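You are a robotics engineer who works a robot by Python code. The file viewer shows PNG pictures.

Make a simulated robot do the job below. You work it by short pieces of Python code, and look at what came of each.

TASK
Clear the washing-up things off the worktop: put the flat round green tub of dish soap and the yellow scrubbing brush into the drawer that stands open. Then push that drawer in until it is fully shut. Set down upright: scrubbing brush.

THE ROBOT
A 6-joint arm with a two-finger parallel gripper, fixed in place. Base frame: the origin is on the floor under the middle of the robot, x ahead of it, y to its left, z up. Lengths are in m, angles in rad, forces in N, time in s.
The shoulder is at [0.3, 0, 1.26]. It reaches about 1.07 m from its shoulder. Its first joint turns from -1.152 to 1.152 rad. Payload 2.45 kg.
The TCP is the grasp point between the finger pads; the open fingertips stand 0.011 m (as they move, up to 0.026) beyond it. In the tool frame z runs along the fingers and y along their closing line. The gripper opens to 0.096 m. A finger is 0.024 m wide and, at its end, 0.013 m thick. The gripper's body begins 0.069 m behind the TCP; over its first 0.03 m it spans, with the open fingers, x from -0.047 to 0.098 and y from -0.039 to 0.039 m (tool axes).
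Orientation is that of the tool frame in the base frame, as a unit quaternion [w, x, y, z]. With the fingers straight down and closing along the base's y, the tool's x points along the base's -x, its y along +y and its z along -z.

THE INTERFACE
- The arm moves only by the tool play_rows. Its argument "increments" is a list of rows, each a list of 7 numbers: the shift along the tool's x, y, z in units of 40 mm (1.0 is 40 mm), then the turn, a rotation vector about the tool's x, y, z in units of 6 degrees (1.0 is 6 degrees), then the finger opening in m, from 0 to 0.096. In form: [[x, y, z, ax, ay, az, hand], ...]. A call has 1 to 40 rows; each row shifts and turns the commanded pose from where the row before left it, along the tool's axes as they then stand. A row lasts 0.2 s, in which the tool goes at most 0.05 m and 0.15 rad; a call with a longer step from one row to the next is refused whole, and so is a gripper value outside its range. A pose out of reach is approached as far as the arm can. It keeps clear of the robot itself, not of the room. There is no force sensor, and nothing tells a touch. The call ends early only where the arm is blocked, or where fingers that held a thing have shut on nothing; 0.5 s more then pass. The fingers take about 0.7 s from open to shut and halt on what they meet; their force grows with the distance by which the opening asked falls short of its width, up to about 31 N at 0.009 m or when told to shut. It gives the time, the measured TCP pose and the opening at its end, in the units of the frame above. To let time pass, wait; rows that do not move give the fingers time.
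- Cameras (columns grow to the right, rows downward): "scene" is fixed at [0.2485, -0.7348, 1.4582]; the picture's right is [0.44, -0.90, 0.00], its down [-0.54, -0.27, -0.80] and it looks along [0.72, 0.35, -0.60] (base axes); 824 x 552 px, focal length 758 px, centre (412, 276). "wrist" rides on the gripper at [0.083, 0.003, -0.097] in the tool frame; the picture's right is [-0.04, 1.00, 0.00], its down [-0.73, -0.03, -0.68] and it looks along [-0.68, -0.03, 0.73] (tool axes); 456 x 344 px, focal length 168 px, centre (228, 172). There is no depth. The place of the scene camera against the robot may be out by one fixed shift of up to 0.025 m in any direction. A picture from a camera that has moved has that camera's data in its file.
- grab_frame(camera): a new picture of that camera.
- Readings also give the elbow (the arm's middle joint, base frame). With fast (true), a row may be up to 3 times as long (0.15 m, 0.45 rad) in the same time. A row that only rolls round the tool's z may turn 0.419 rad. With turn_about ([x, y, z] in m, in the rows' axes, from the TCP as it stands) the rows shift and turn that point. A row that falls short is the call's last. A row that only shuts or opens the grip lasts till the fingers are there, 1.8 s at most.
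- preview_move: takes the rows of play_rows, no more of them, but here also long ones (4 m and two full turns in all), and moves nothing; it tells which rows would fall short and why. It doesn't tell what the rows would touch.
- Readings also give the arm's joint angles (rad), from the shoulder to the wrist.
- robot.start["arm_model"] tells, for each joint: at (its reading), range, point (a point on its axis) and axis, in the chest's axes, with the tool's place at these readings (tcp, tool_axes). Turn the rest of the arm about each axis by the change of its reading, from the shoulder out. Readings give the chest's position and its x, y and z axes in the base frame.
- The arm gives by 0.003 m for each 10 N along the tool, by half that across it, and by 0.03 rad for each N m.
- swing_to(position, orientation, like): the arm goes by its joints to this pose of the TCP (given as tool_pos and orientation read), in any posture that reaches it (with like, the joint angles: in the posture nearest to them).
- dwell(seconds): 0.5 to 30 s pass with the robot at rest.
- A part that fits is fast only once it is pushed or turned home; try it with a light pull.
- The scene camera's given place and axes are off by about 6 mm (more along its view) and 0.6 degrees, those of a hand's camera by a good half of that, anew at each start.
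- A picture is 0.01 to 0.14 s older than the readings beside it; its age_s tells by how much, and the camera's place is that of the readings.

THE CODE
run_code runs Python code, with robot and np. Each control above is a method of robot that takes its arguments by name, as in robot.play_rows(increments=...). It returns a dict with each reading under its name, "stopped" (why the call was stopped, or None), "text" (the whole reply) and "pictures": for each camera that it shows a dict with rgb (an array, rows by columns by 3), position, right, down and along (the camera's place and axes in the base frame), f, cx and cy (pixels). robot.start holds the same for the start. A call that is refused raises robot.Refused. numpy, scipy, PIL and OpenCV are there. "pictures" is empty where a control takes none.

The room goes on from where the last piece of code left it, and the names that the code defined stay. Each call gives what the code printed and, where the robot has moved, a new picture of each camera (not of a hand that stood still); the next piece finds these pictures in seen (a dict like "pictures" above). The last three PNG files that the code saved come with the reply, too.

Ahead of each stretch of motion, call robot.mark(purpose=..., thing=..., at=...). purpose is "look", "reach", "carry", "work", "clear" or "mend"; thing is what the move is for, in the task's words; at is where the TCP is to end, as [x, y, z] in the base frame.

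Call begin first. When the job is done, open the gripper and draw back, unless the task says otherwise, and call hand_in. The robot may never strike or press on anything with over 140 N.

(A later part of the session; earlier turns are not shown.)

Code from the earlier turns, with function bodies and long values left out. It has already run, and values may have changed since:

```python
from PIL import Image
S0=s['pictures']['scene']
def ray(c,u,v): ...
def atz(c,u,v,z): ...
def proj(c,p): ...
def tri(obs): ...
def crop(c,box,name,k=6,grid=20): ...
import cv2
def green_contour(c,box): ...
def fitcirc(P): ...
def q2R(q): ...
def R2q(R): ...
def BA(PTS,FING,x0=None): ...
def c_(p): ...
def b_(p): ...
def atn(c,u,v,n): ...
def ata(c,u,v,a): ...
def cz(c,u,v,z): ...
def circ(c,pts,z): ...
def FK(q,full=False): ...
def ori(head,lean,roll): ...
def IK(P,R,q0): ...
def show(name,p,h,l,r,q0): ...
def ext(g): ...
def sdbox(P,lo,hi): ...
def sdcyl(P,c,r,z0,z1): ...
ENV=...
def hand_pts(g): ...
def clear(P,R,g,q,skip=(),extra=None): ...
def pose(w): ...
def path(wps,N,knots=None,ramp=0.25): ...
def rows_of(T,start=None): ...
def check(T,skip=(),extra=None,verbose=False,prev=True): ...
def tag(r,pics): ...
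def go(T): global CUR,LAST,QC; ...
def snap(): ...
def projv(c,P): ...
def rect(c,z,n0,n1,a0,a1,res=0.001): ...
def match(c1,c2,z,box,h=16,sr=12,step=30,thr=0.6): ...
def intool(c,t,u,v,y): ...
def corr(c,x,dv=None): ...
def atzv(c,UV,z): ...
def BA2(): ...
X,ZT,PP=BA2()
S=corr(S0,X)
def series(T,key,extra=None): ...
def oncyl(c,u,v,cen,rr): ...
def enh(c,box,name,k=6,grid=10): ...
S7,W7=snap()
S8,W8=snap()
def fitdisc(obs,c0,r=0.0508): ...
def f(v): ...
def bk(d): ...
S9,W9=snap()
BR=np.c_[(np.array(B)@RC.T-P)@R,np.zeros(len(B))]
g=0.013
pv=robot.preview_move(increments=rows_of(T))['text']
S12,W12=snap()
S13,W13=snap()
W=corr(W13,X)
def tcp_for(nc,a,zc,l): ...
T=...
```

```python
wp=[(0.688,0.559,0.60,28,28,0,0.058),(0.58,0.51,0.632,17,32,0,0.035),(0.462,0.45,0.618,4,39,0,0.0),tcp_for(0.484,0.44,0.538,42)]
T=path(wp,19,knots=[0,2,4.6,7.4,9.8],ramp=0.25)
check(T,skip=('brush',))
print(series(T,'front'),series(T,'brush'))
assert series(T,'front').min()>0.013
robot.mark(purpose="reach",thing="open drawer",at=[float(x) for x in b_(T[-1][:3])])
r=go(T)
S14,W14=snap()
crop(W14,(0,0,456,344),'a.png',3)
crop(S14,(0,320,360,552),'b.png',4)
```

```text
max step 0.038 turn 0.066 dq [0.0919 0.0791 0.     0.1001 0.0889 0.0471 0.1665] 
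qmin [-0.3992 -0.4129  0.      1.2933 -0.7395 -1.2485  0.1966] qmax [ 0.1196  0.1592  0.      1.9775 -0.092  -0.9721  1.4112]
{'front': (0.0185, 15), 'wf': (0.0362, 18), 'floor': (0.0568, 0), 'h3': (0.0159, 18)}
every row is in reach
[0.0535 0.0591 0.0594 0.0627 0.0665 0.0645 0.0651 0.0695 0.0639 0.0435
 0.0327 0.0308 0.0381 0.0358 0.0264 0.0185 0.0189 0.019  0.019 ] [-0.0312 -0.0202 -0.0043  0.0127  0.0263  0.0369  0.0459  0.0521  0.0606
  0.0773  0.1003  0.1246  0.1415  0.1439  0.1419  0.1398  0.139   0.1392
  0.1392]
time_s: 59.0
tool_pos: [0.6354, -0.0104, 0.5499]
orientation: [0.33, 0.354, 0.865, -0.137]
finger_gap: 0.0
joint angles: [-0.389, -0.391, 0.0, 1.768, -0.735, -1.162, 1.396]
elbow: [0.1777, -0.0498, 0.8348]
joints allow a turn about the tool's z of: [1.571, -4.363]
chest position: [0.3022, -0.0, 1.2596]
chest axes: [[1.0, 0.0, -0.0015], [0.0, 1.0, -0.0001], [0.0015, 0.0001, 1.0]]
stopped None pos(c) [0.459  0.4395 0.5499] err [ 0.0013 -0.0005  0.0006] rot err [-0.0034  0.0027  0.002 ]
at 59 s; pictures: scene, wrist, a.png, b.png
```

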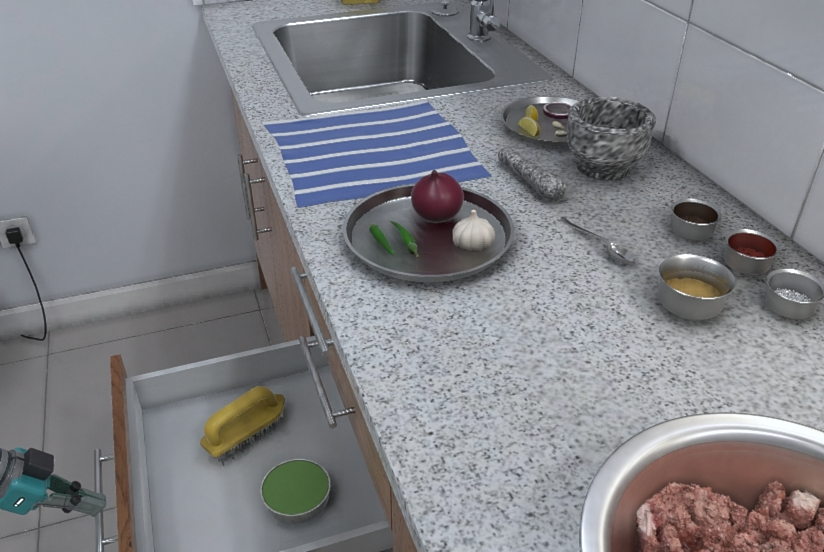

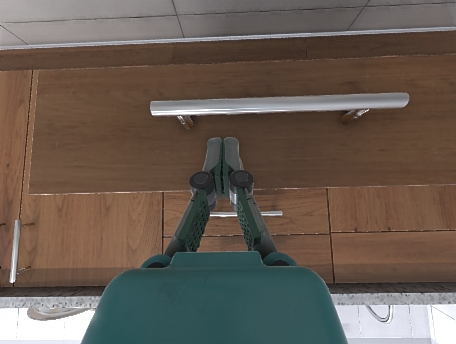

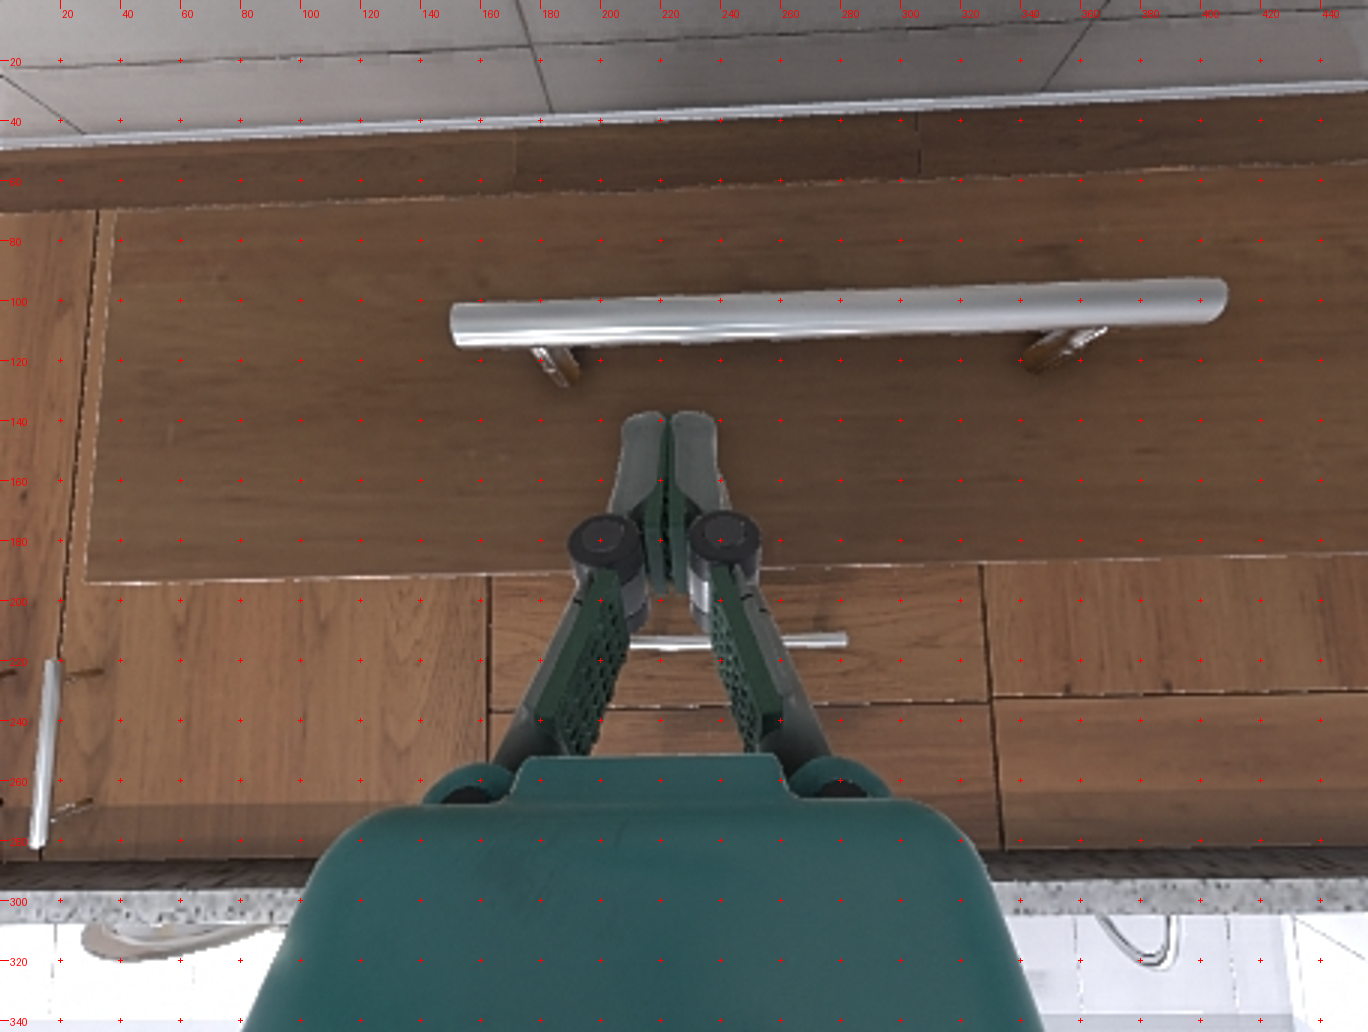

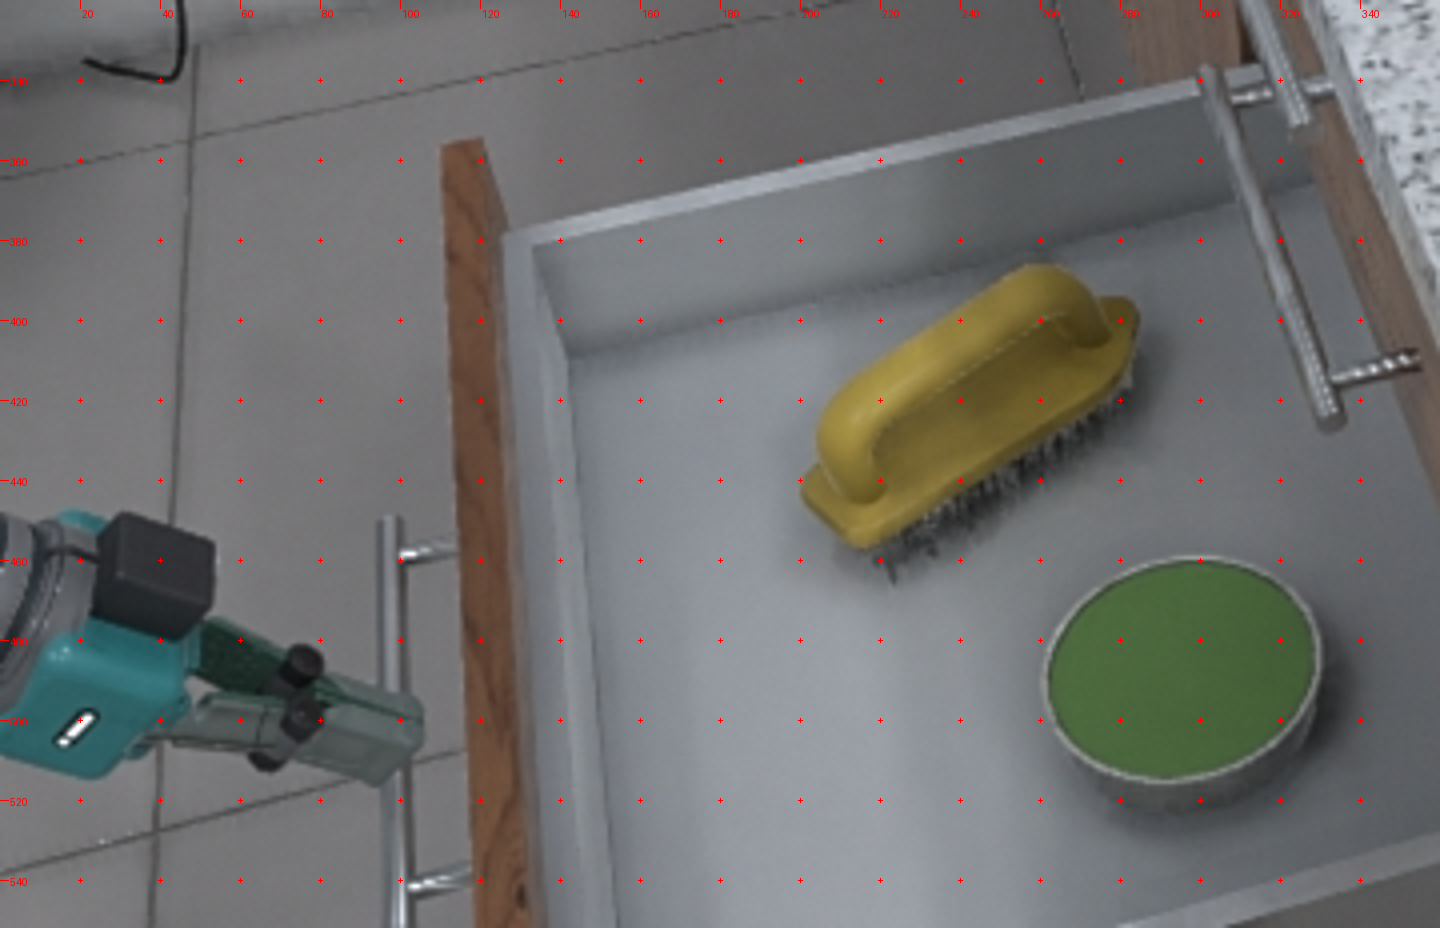

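```python
p,e=tri([(corr(W7,X),348,290),(corr(W8,X),376.5,311.5),(corr(W9,X),376,306),(corr(W14,X),163,237.3)]);print(c_(p),e)
p,e=tri([(S,354.5,409.3),(corr(W8,X),384.5,177),(corr(W9,X),392.5,169.5)]);print(c_(p),e)
p,e=tri([(S,97.3,449.5),(corr(W14,X),404.5,99.7)]);print('h3 end',c_(p),e)
print([atn(corr(W14,X),u,v,0.503) for u,v in[(28,194),(38,70),(300,188)]])
N=34;t=(np.arange(N)+0.5)/N;v=np.minimum(1,np.minimum(np.maximum(0.3*np.minimum(1,t/0.05),(t-0.08)/0.25),(1-t)/0.25));u=np.cumsum(v)/v.sum()
T=np.array([tcp_for(0.484+k*(0.835-0.484),0.44,0.538,42+16*k) for k in u])
check(T,skip=('front','wf','wn','floor','h3','brush','tub'),prev=False)
pv=robot.preview_move(increments=rows_of(T))['text'];print(pv);assert 'every row' in pv
robot.mark(purpose="work",thing="open drawer",at=[float(x) for x in b_(tcp_for(0.85,0.44,0.538,58)[:3])])
r=go(T)
S15,W15=snap()
enh(W15,(0,0,456,344),'a.png',3,20)
crop(S15,(220,290,440,552),'b.png',4)
```

```text
[0.851  0.2326 0.7075] [array([-0.1, -1. ]), array([-0.4,  0.8]), array([0. , 0.1]), array([0. , 0.2])]
[0.8511 0.4005 0.6374] [array([-0.2, -0.1]), array([-2. , -0.2]), array([1.7, 0.3])]
h3 end [0.4637 0.5839 0.4977] [array([0.1, 0.3]), array([0.7, 0.3])]
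[array([0.503 , 0.2341, 0.5648]), array([0.503 , 0.2332, 0.4279]), array([0.503 , 0.5131, 0.5652])]
max step 0.015 turn 0.012 dq [0.0369 0.0282 0.     0.0385 0.0199 0.0297 0.0226] 
qmin [-0.395  -0.3871  0.      1.0997 -1.0082 -1.1595  1.1319] qmax [ 0.2632  0.1432  0.      1.7591 -0.7402 -0.5183  1.4084]
{'cab': (0.0351, 33), 'h2': (0.0381, 33)}
every row is in reach
time_s: 66.1
tool_pos: [0.8816, -0.2535, 0.543]
orientation: [0.449, 0.335, 0.808, -0.184]
finger_gap: 0.0
joint angles: [0.264, 0.14, 0.0, 1.11, -1.0, -0.522, 1.23]
elbow: [0.4007, -0.0265, 0.8279]
joints allow a turn about the tool's z of: [1.745, -4.189]
chest position: [0.3025, -0.0001, 1.2595]
chest axes: [[1.0, 0.0, -0.0017], [0.0, 1.0, 0.0], [0.0017, 0.0, 1.0]]
stopped None pos(c) [0.805  0.4399 0.543 ] err [-0.0016 -0.0001  0.0014] rot err [ 0.0035 -0.0007 -0.004 ]
at 66 s; pictures: scene, wrist, a.png, b.png
```

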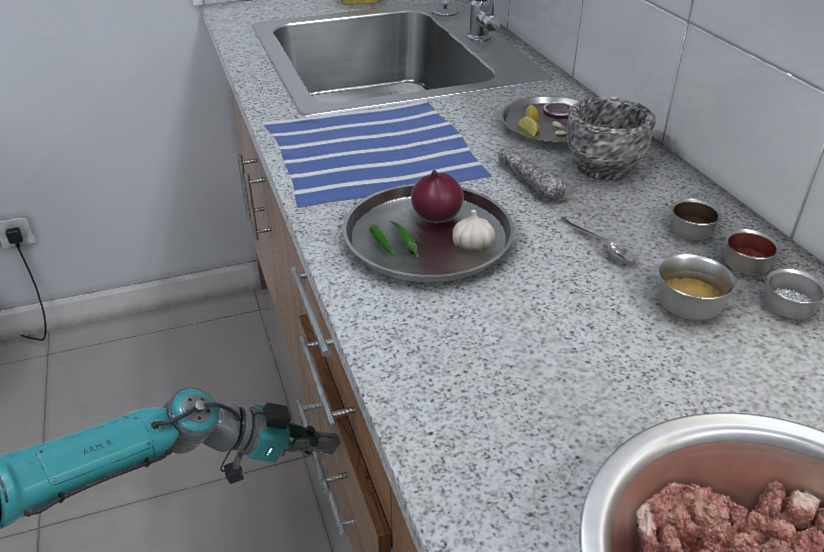

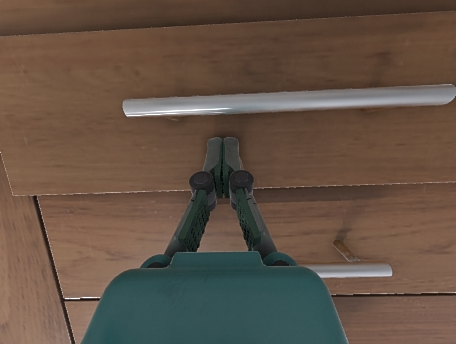

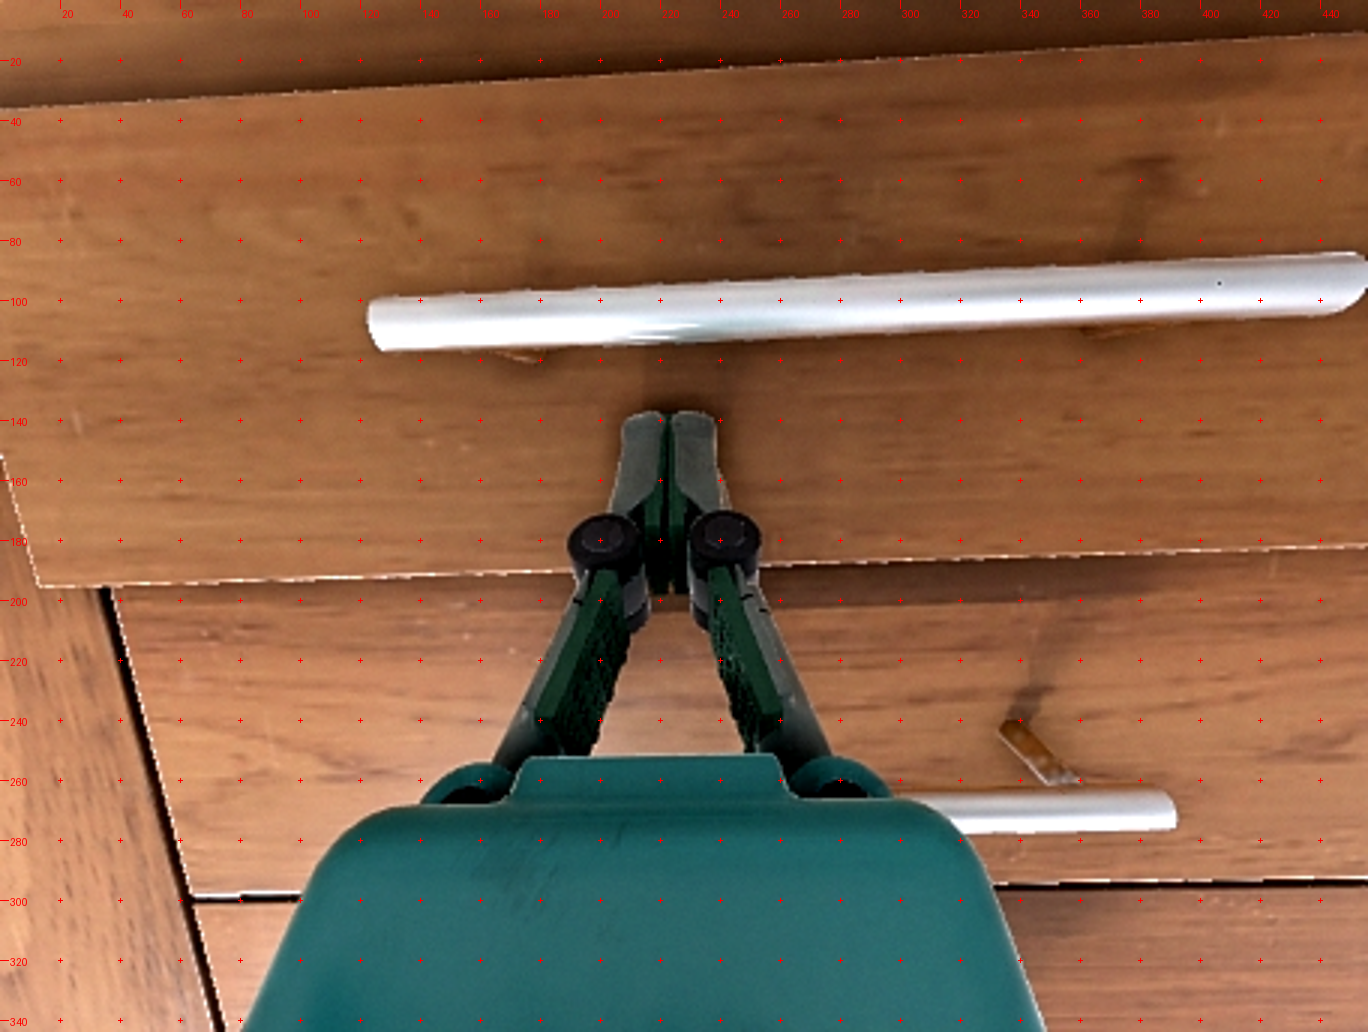

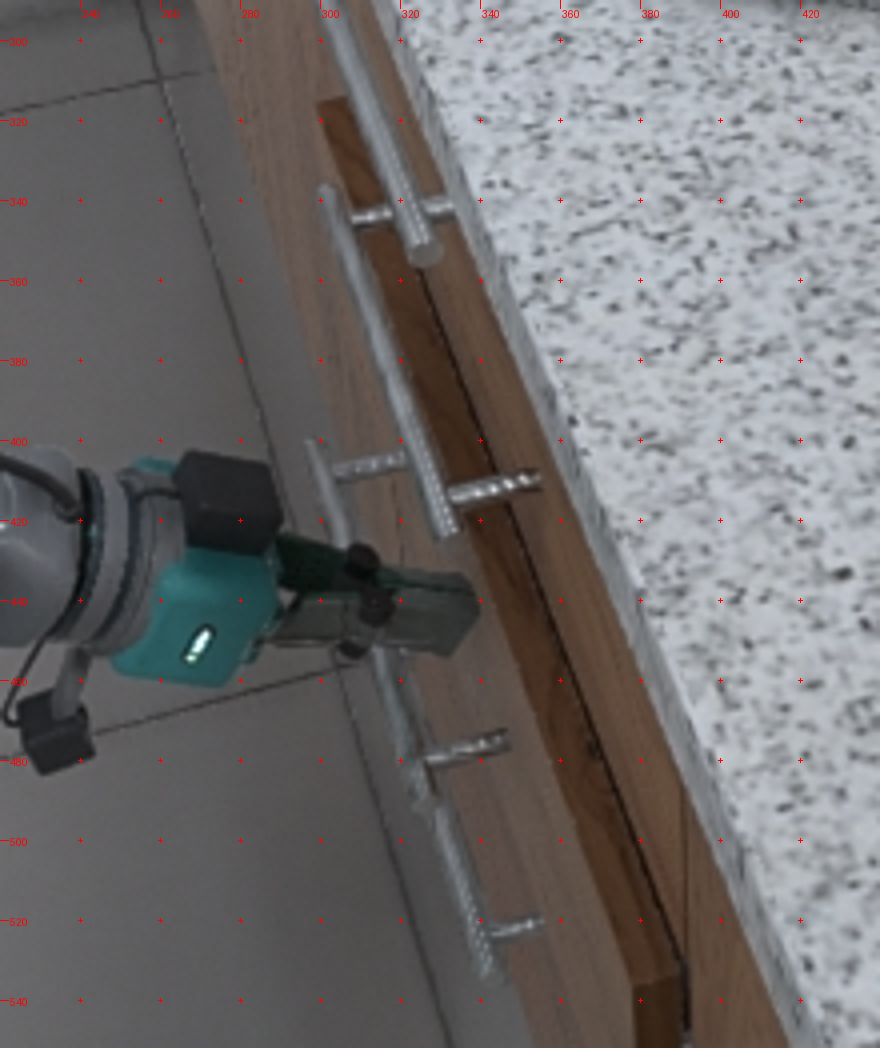

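```python
W=corr(W15,X)
print([cz(S,u,v,0.565) for u,v in[(299.2,315.7),(378.3,535.7),(390,532.5)]],[cz(S,u,v,0.569) for u,v in[(391.3,529.5),(350,420),(326,360)]])
sa=atn(W,36.5,197,0.851);print(sa,atn(W,63.5,298,0.851),ata(W,13,195.5,sa[1]))
```

```text
[array([0.8358, 0.7269, 0.565 ]), array([0.8331, 0.2334, 0.565 ]), array([0.8495, 0.2329, 0.565 ])] [array([0.8519, 0.2341, 0.569 ]), array([0.8532, 0.4441, 0.569 ]), array([0.8519, 0.59  , 0.569 ])]
[0.851  0.2326 0.573 ] [0.851  0.2334 0.7037] [0.8327 0.2326 0.5651]
at 66 s; pictures: none, as the robot has not moved
```

```python
T=np.array([tcp_for(0.835+d,0.44,0.538,58) for d in(0.003,0.008,0.013,0.017,0.0195,0.021)])
robot.mark(purpose="work",thing="open drawer",at=[float(x) for x in b_(T[-1][:3])])
r=go(T)
S16,W16=snap()
enh(W16,(0,0,456,344),'a.png',3,20)
crop(S16,(220,290,440,552),'b.png',4)
```

```text
time_s: 67.4
tool_pos: [0.8948, -0.2678, 0.542]
orientation: [0.449, 0.335, 0.808, -0.184]
finger_gap: 0.0
joint angles: [0.284, 0.183, 0.0, 1.054, -1.007, -0.499, 1.232]
elbow: [0.414, -0.0334, 0.8284]
joints allow a turn about the tool's z of: [1.745, -4.189]
chest position: [0.3024, -0.0001, 1.2595]
chest axes: [[1.0, 0.0001, -0.0017], [-0.0001, 1.0, 0.0], [0.0017, 0.0, 1.0]]
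stopped None pos(c) [0.8244 0.439  0.542 ] err [-0.0032 -0.001   0.0004] rot err [ 0.0035 -0.0007 -0.004 ]
at 67 s; pictures: scene, wrist, a.png, b.png
```

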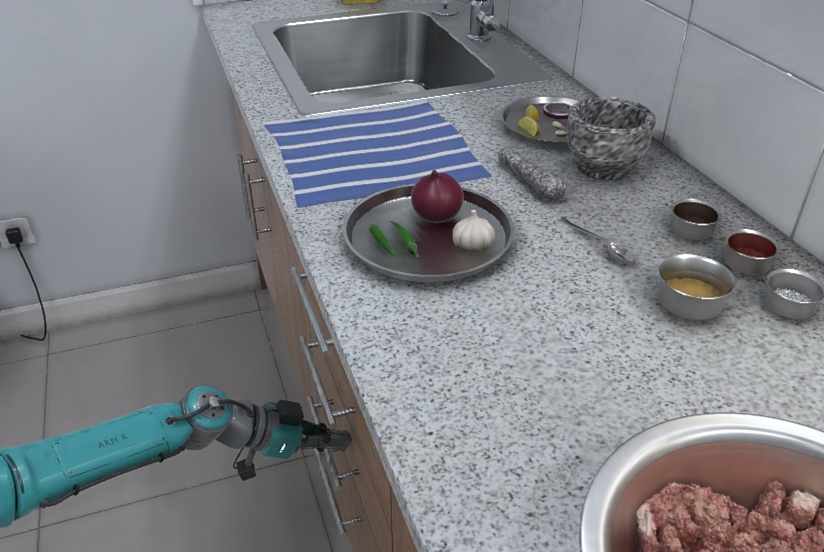

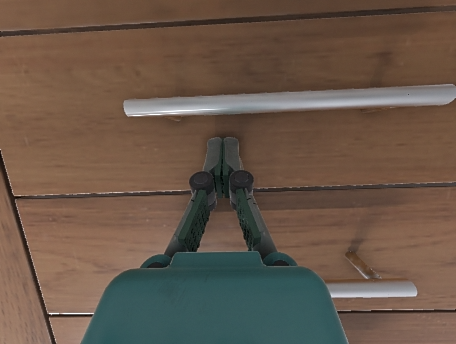

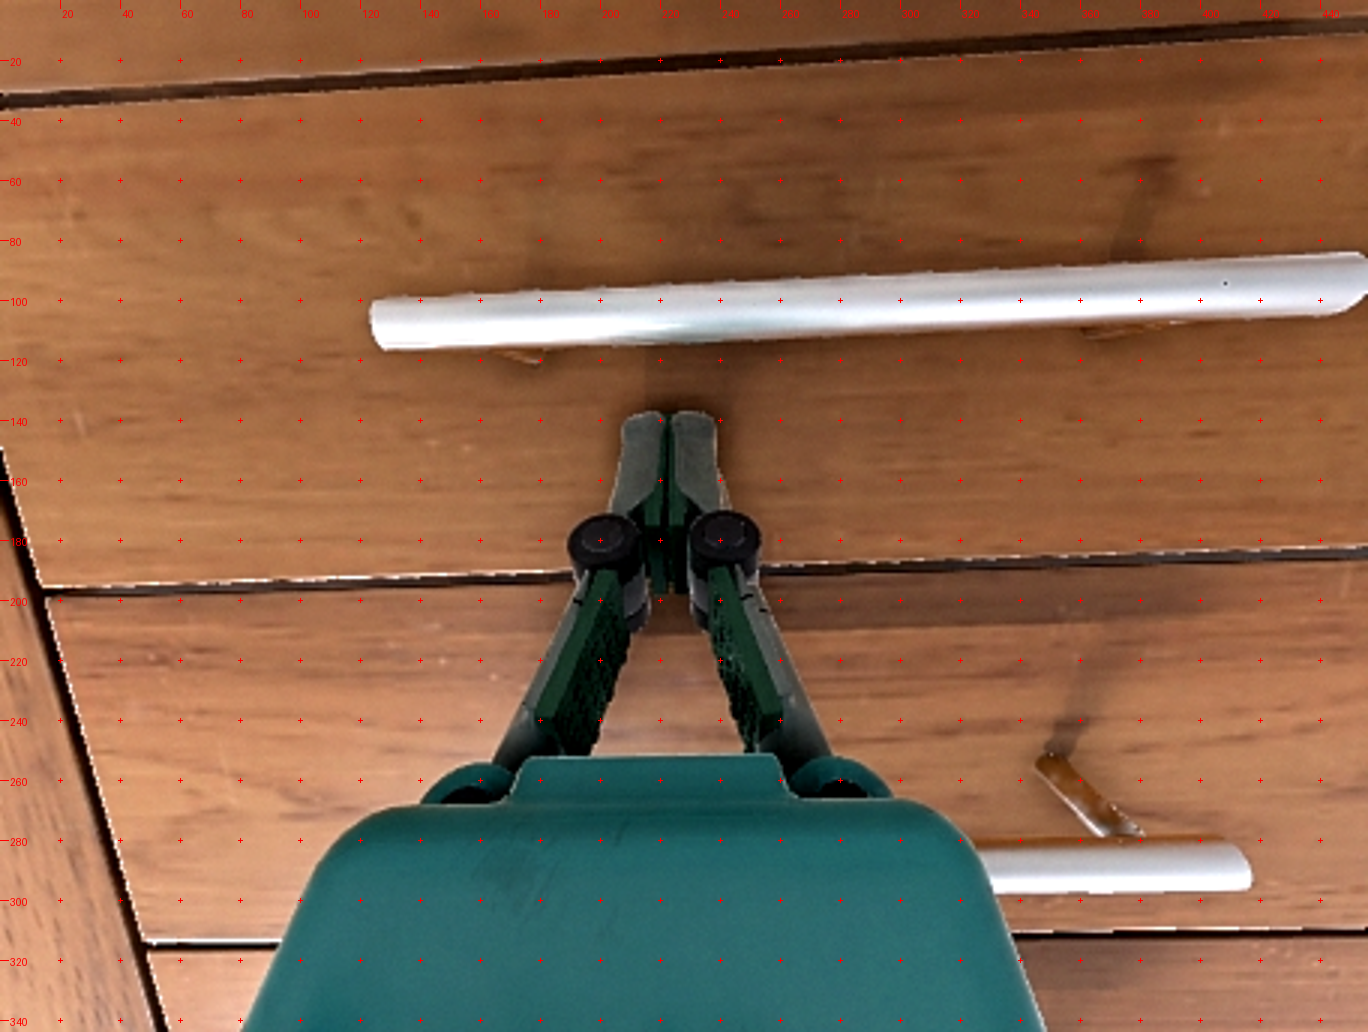

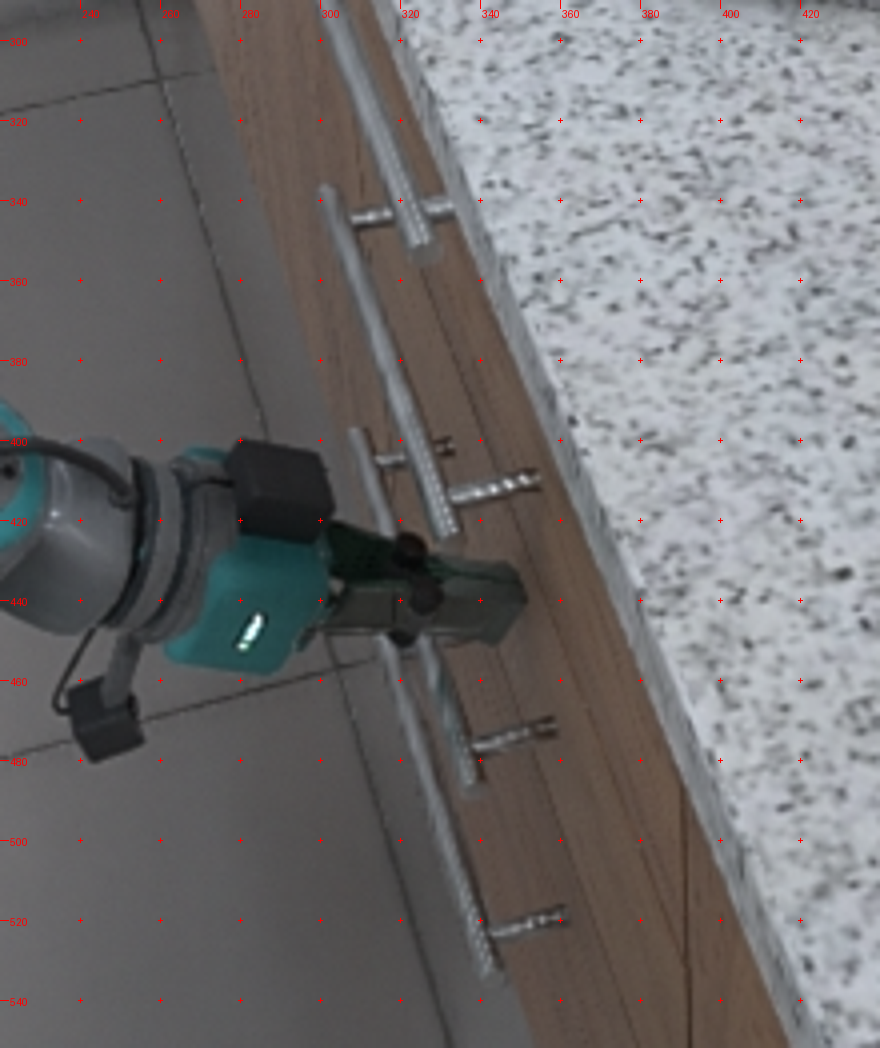

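```python
T=path([(0.795,0.44,0.552,0,58,0,0.0),(0.69,0.44,0.61,4,54,0,0.096)],9,ramp=0.35)
check(T,skip=('front','wf','wn','floor','h3','brush','tub'),prev=False)
robot.mark(purpose="clear",thing="drawer",at=[float(x) for x in b_(T[-1][:3])])
r=go(T)
S17,W17=snap()
enh(W17,(0,0,456,344),'a.png',3,20)
crop(S17,(220,250,440,552),'b.png',4)
d=np.abs(cv2.GaussianBlur(S17['rgb'].astype(float),(0,0),1.2)-cv2.GaussianBlur(S0['rgb'].astype(float),(0,0),1.2)).max(2)
Image.fromarray(np.clip(d*5,0,255).astype(np.uint8)).save('c.png')
print(cz(S,309,397.5,0.498),cz(S,302,337.5,0.638))
```

```text
max step 0.023 turn 0.026 dq [0.0221 0.0516 0.     0.088  0.0576 0.0376 0.0626] 
qmin [ 0.1481 -0.1426  0.      1.0597 -1.0084 -0.7524  0.8905] qmax [ 0.2793  0.177   0.      1.632  -0.6829 -0.5021  1.2296]
{'cab': (0.0256, 0), 'h2': (0.0237, 0)}
time_s: 69.6
tool_pos: [0.8, -0.1709, 0.6121]
orientation: [0.426, 0.309, 0.835, -0.159]
finger_gap: 0.0953
joint angles: [0.148, -0.147, 0.0, 1.639, -0.682, -0.752, 0.887]
elbow: [0.2748, 0.0034, 0.8142]
joints allow a turn about the tool's z of: [2.094, -3.84]
chest position: [0.3024, -0.0001, 1.2595]
chest axes: [[1.0, 0.0, -0.0016], [0.0, 1.0, 0.0], [0.0016, 0.0, 1.0]]
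stopped None pos(c) [0.6888 0.4412 0.6121] err [-0.0012  0.0012  0.0021] rot err [-0.0021 -0.002   0.0003]
[0.8145 0.5829 0.498 ] [0.8143 0.5817 0.638 ]
at 70 s; pictures: scene, wrist, a.png, b.png, c.png
```

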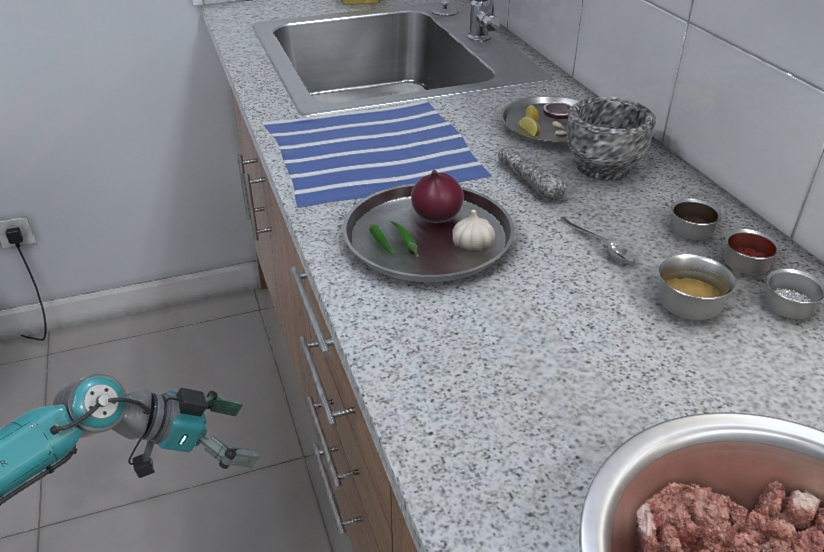

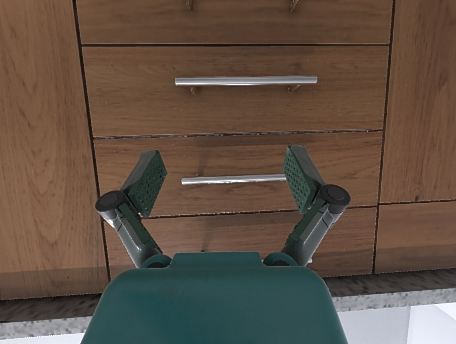

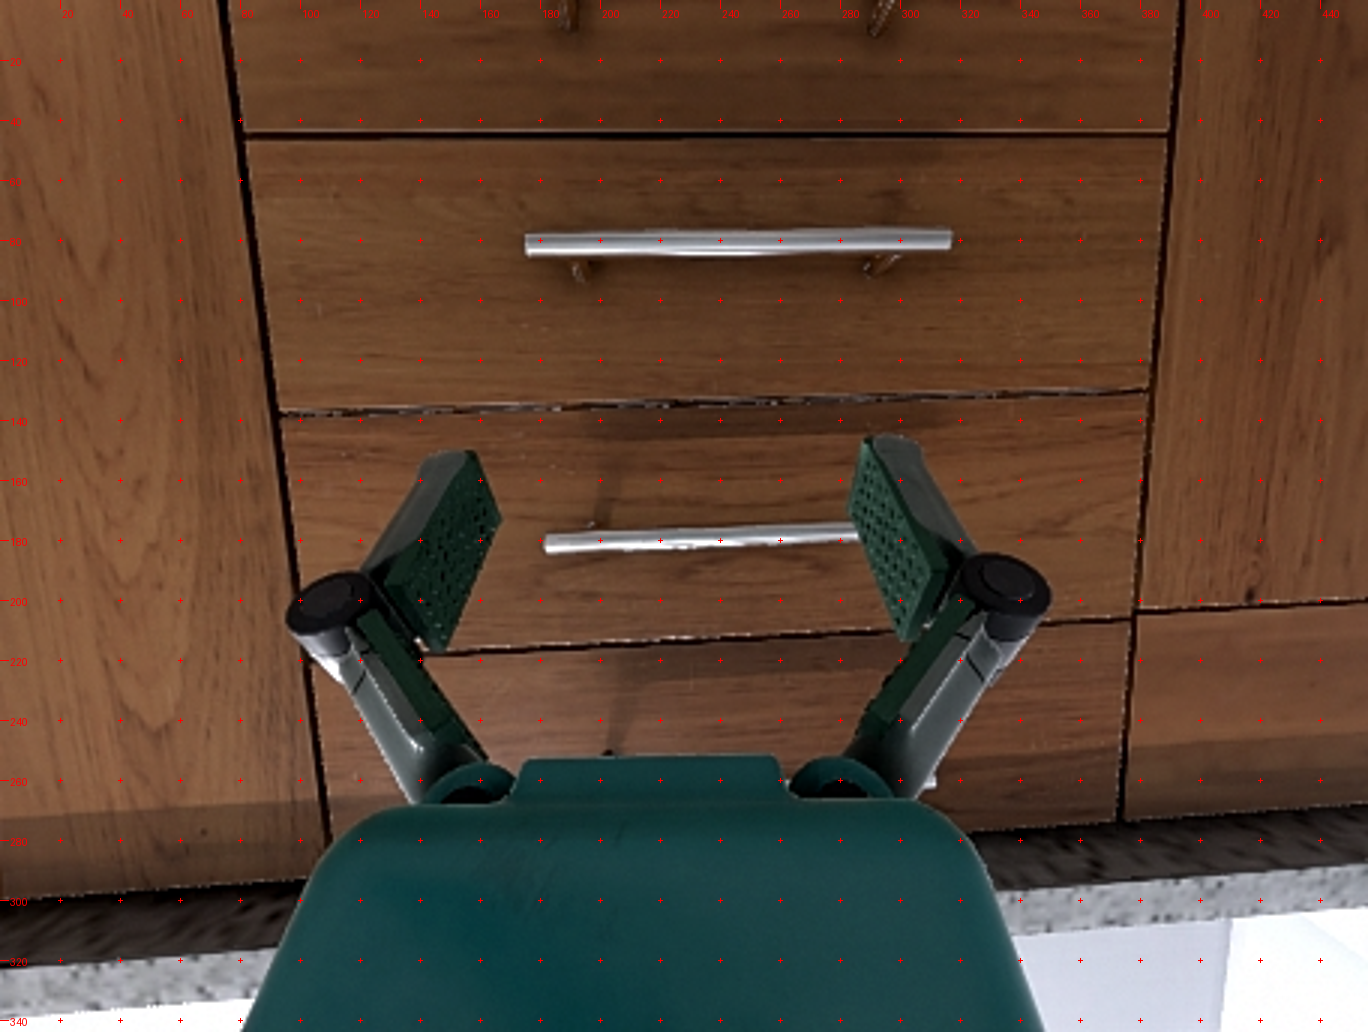

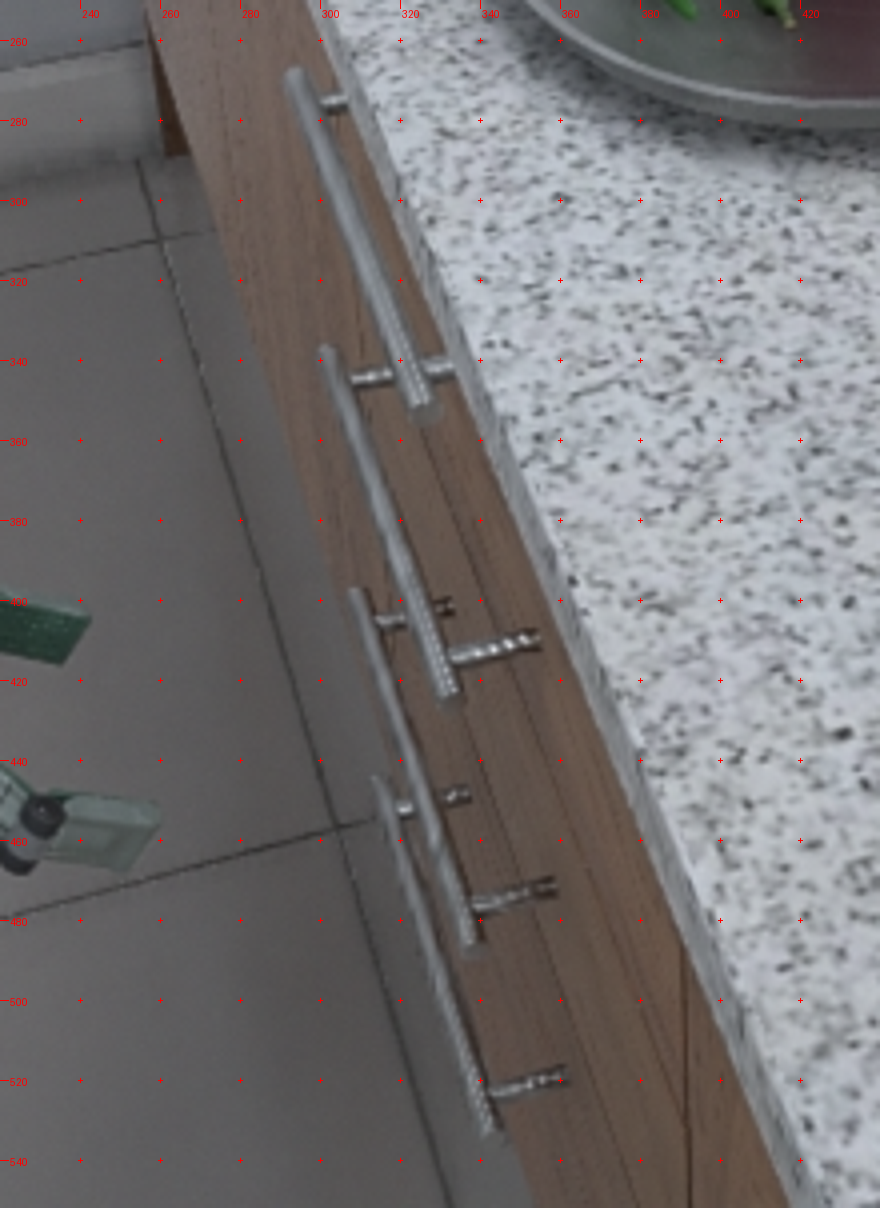

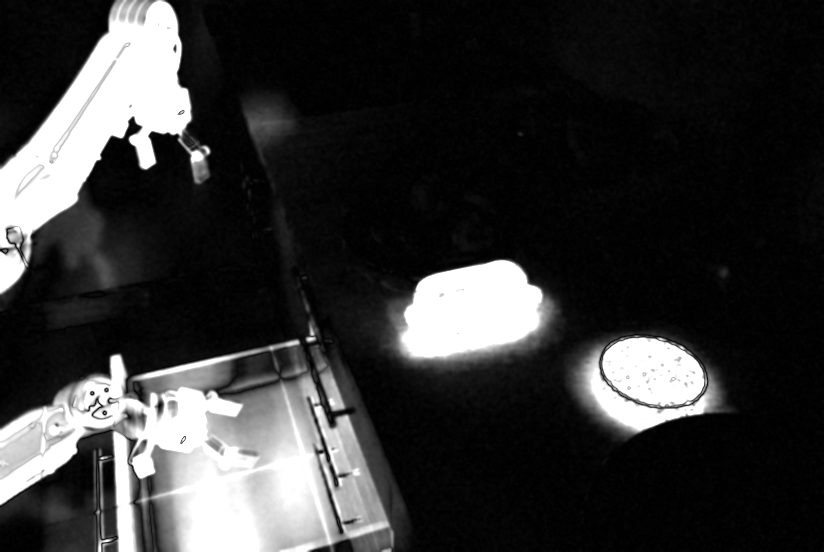

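Request:
hand_in()

```text
Handed in.
```

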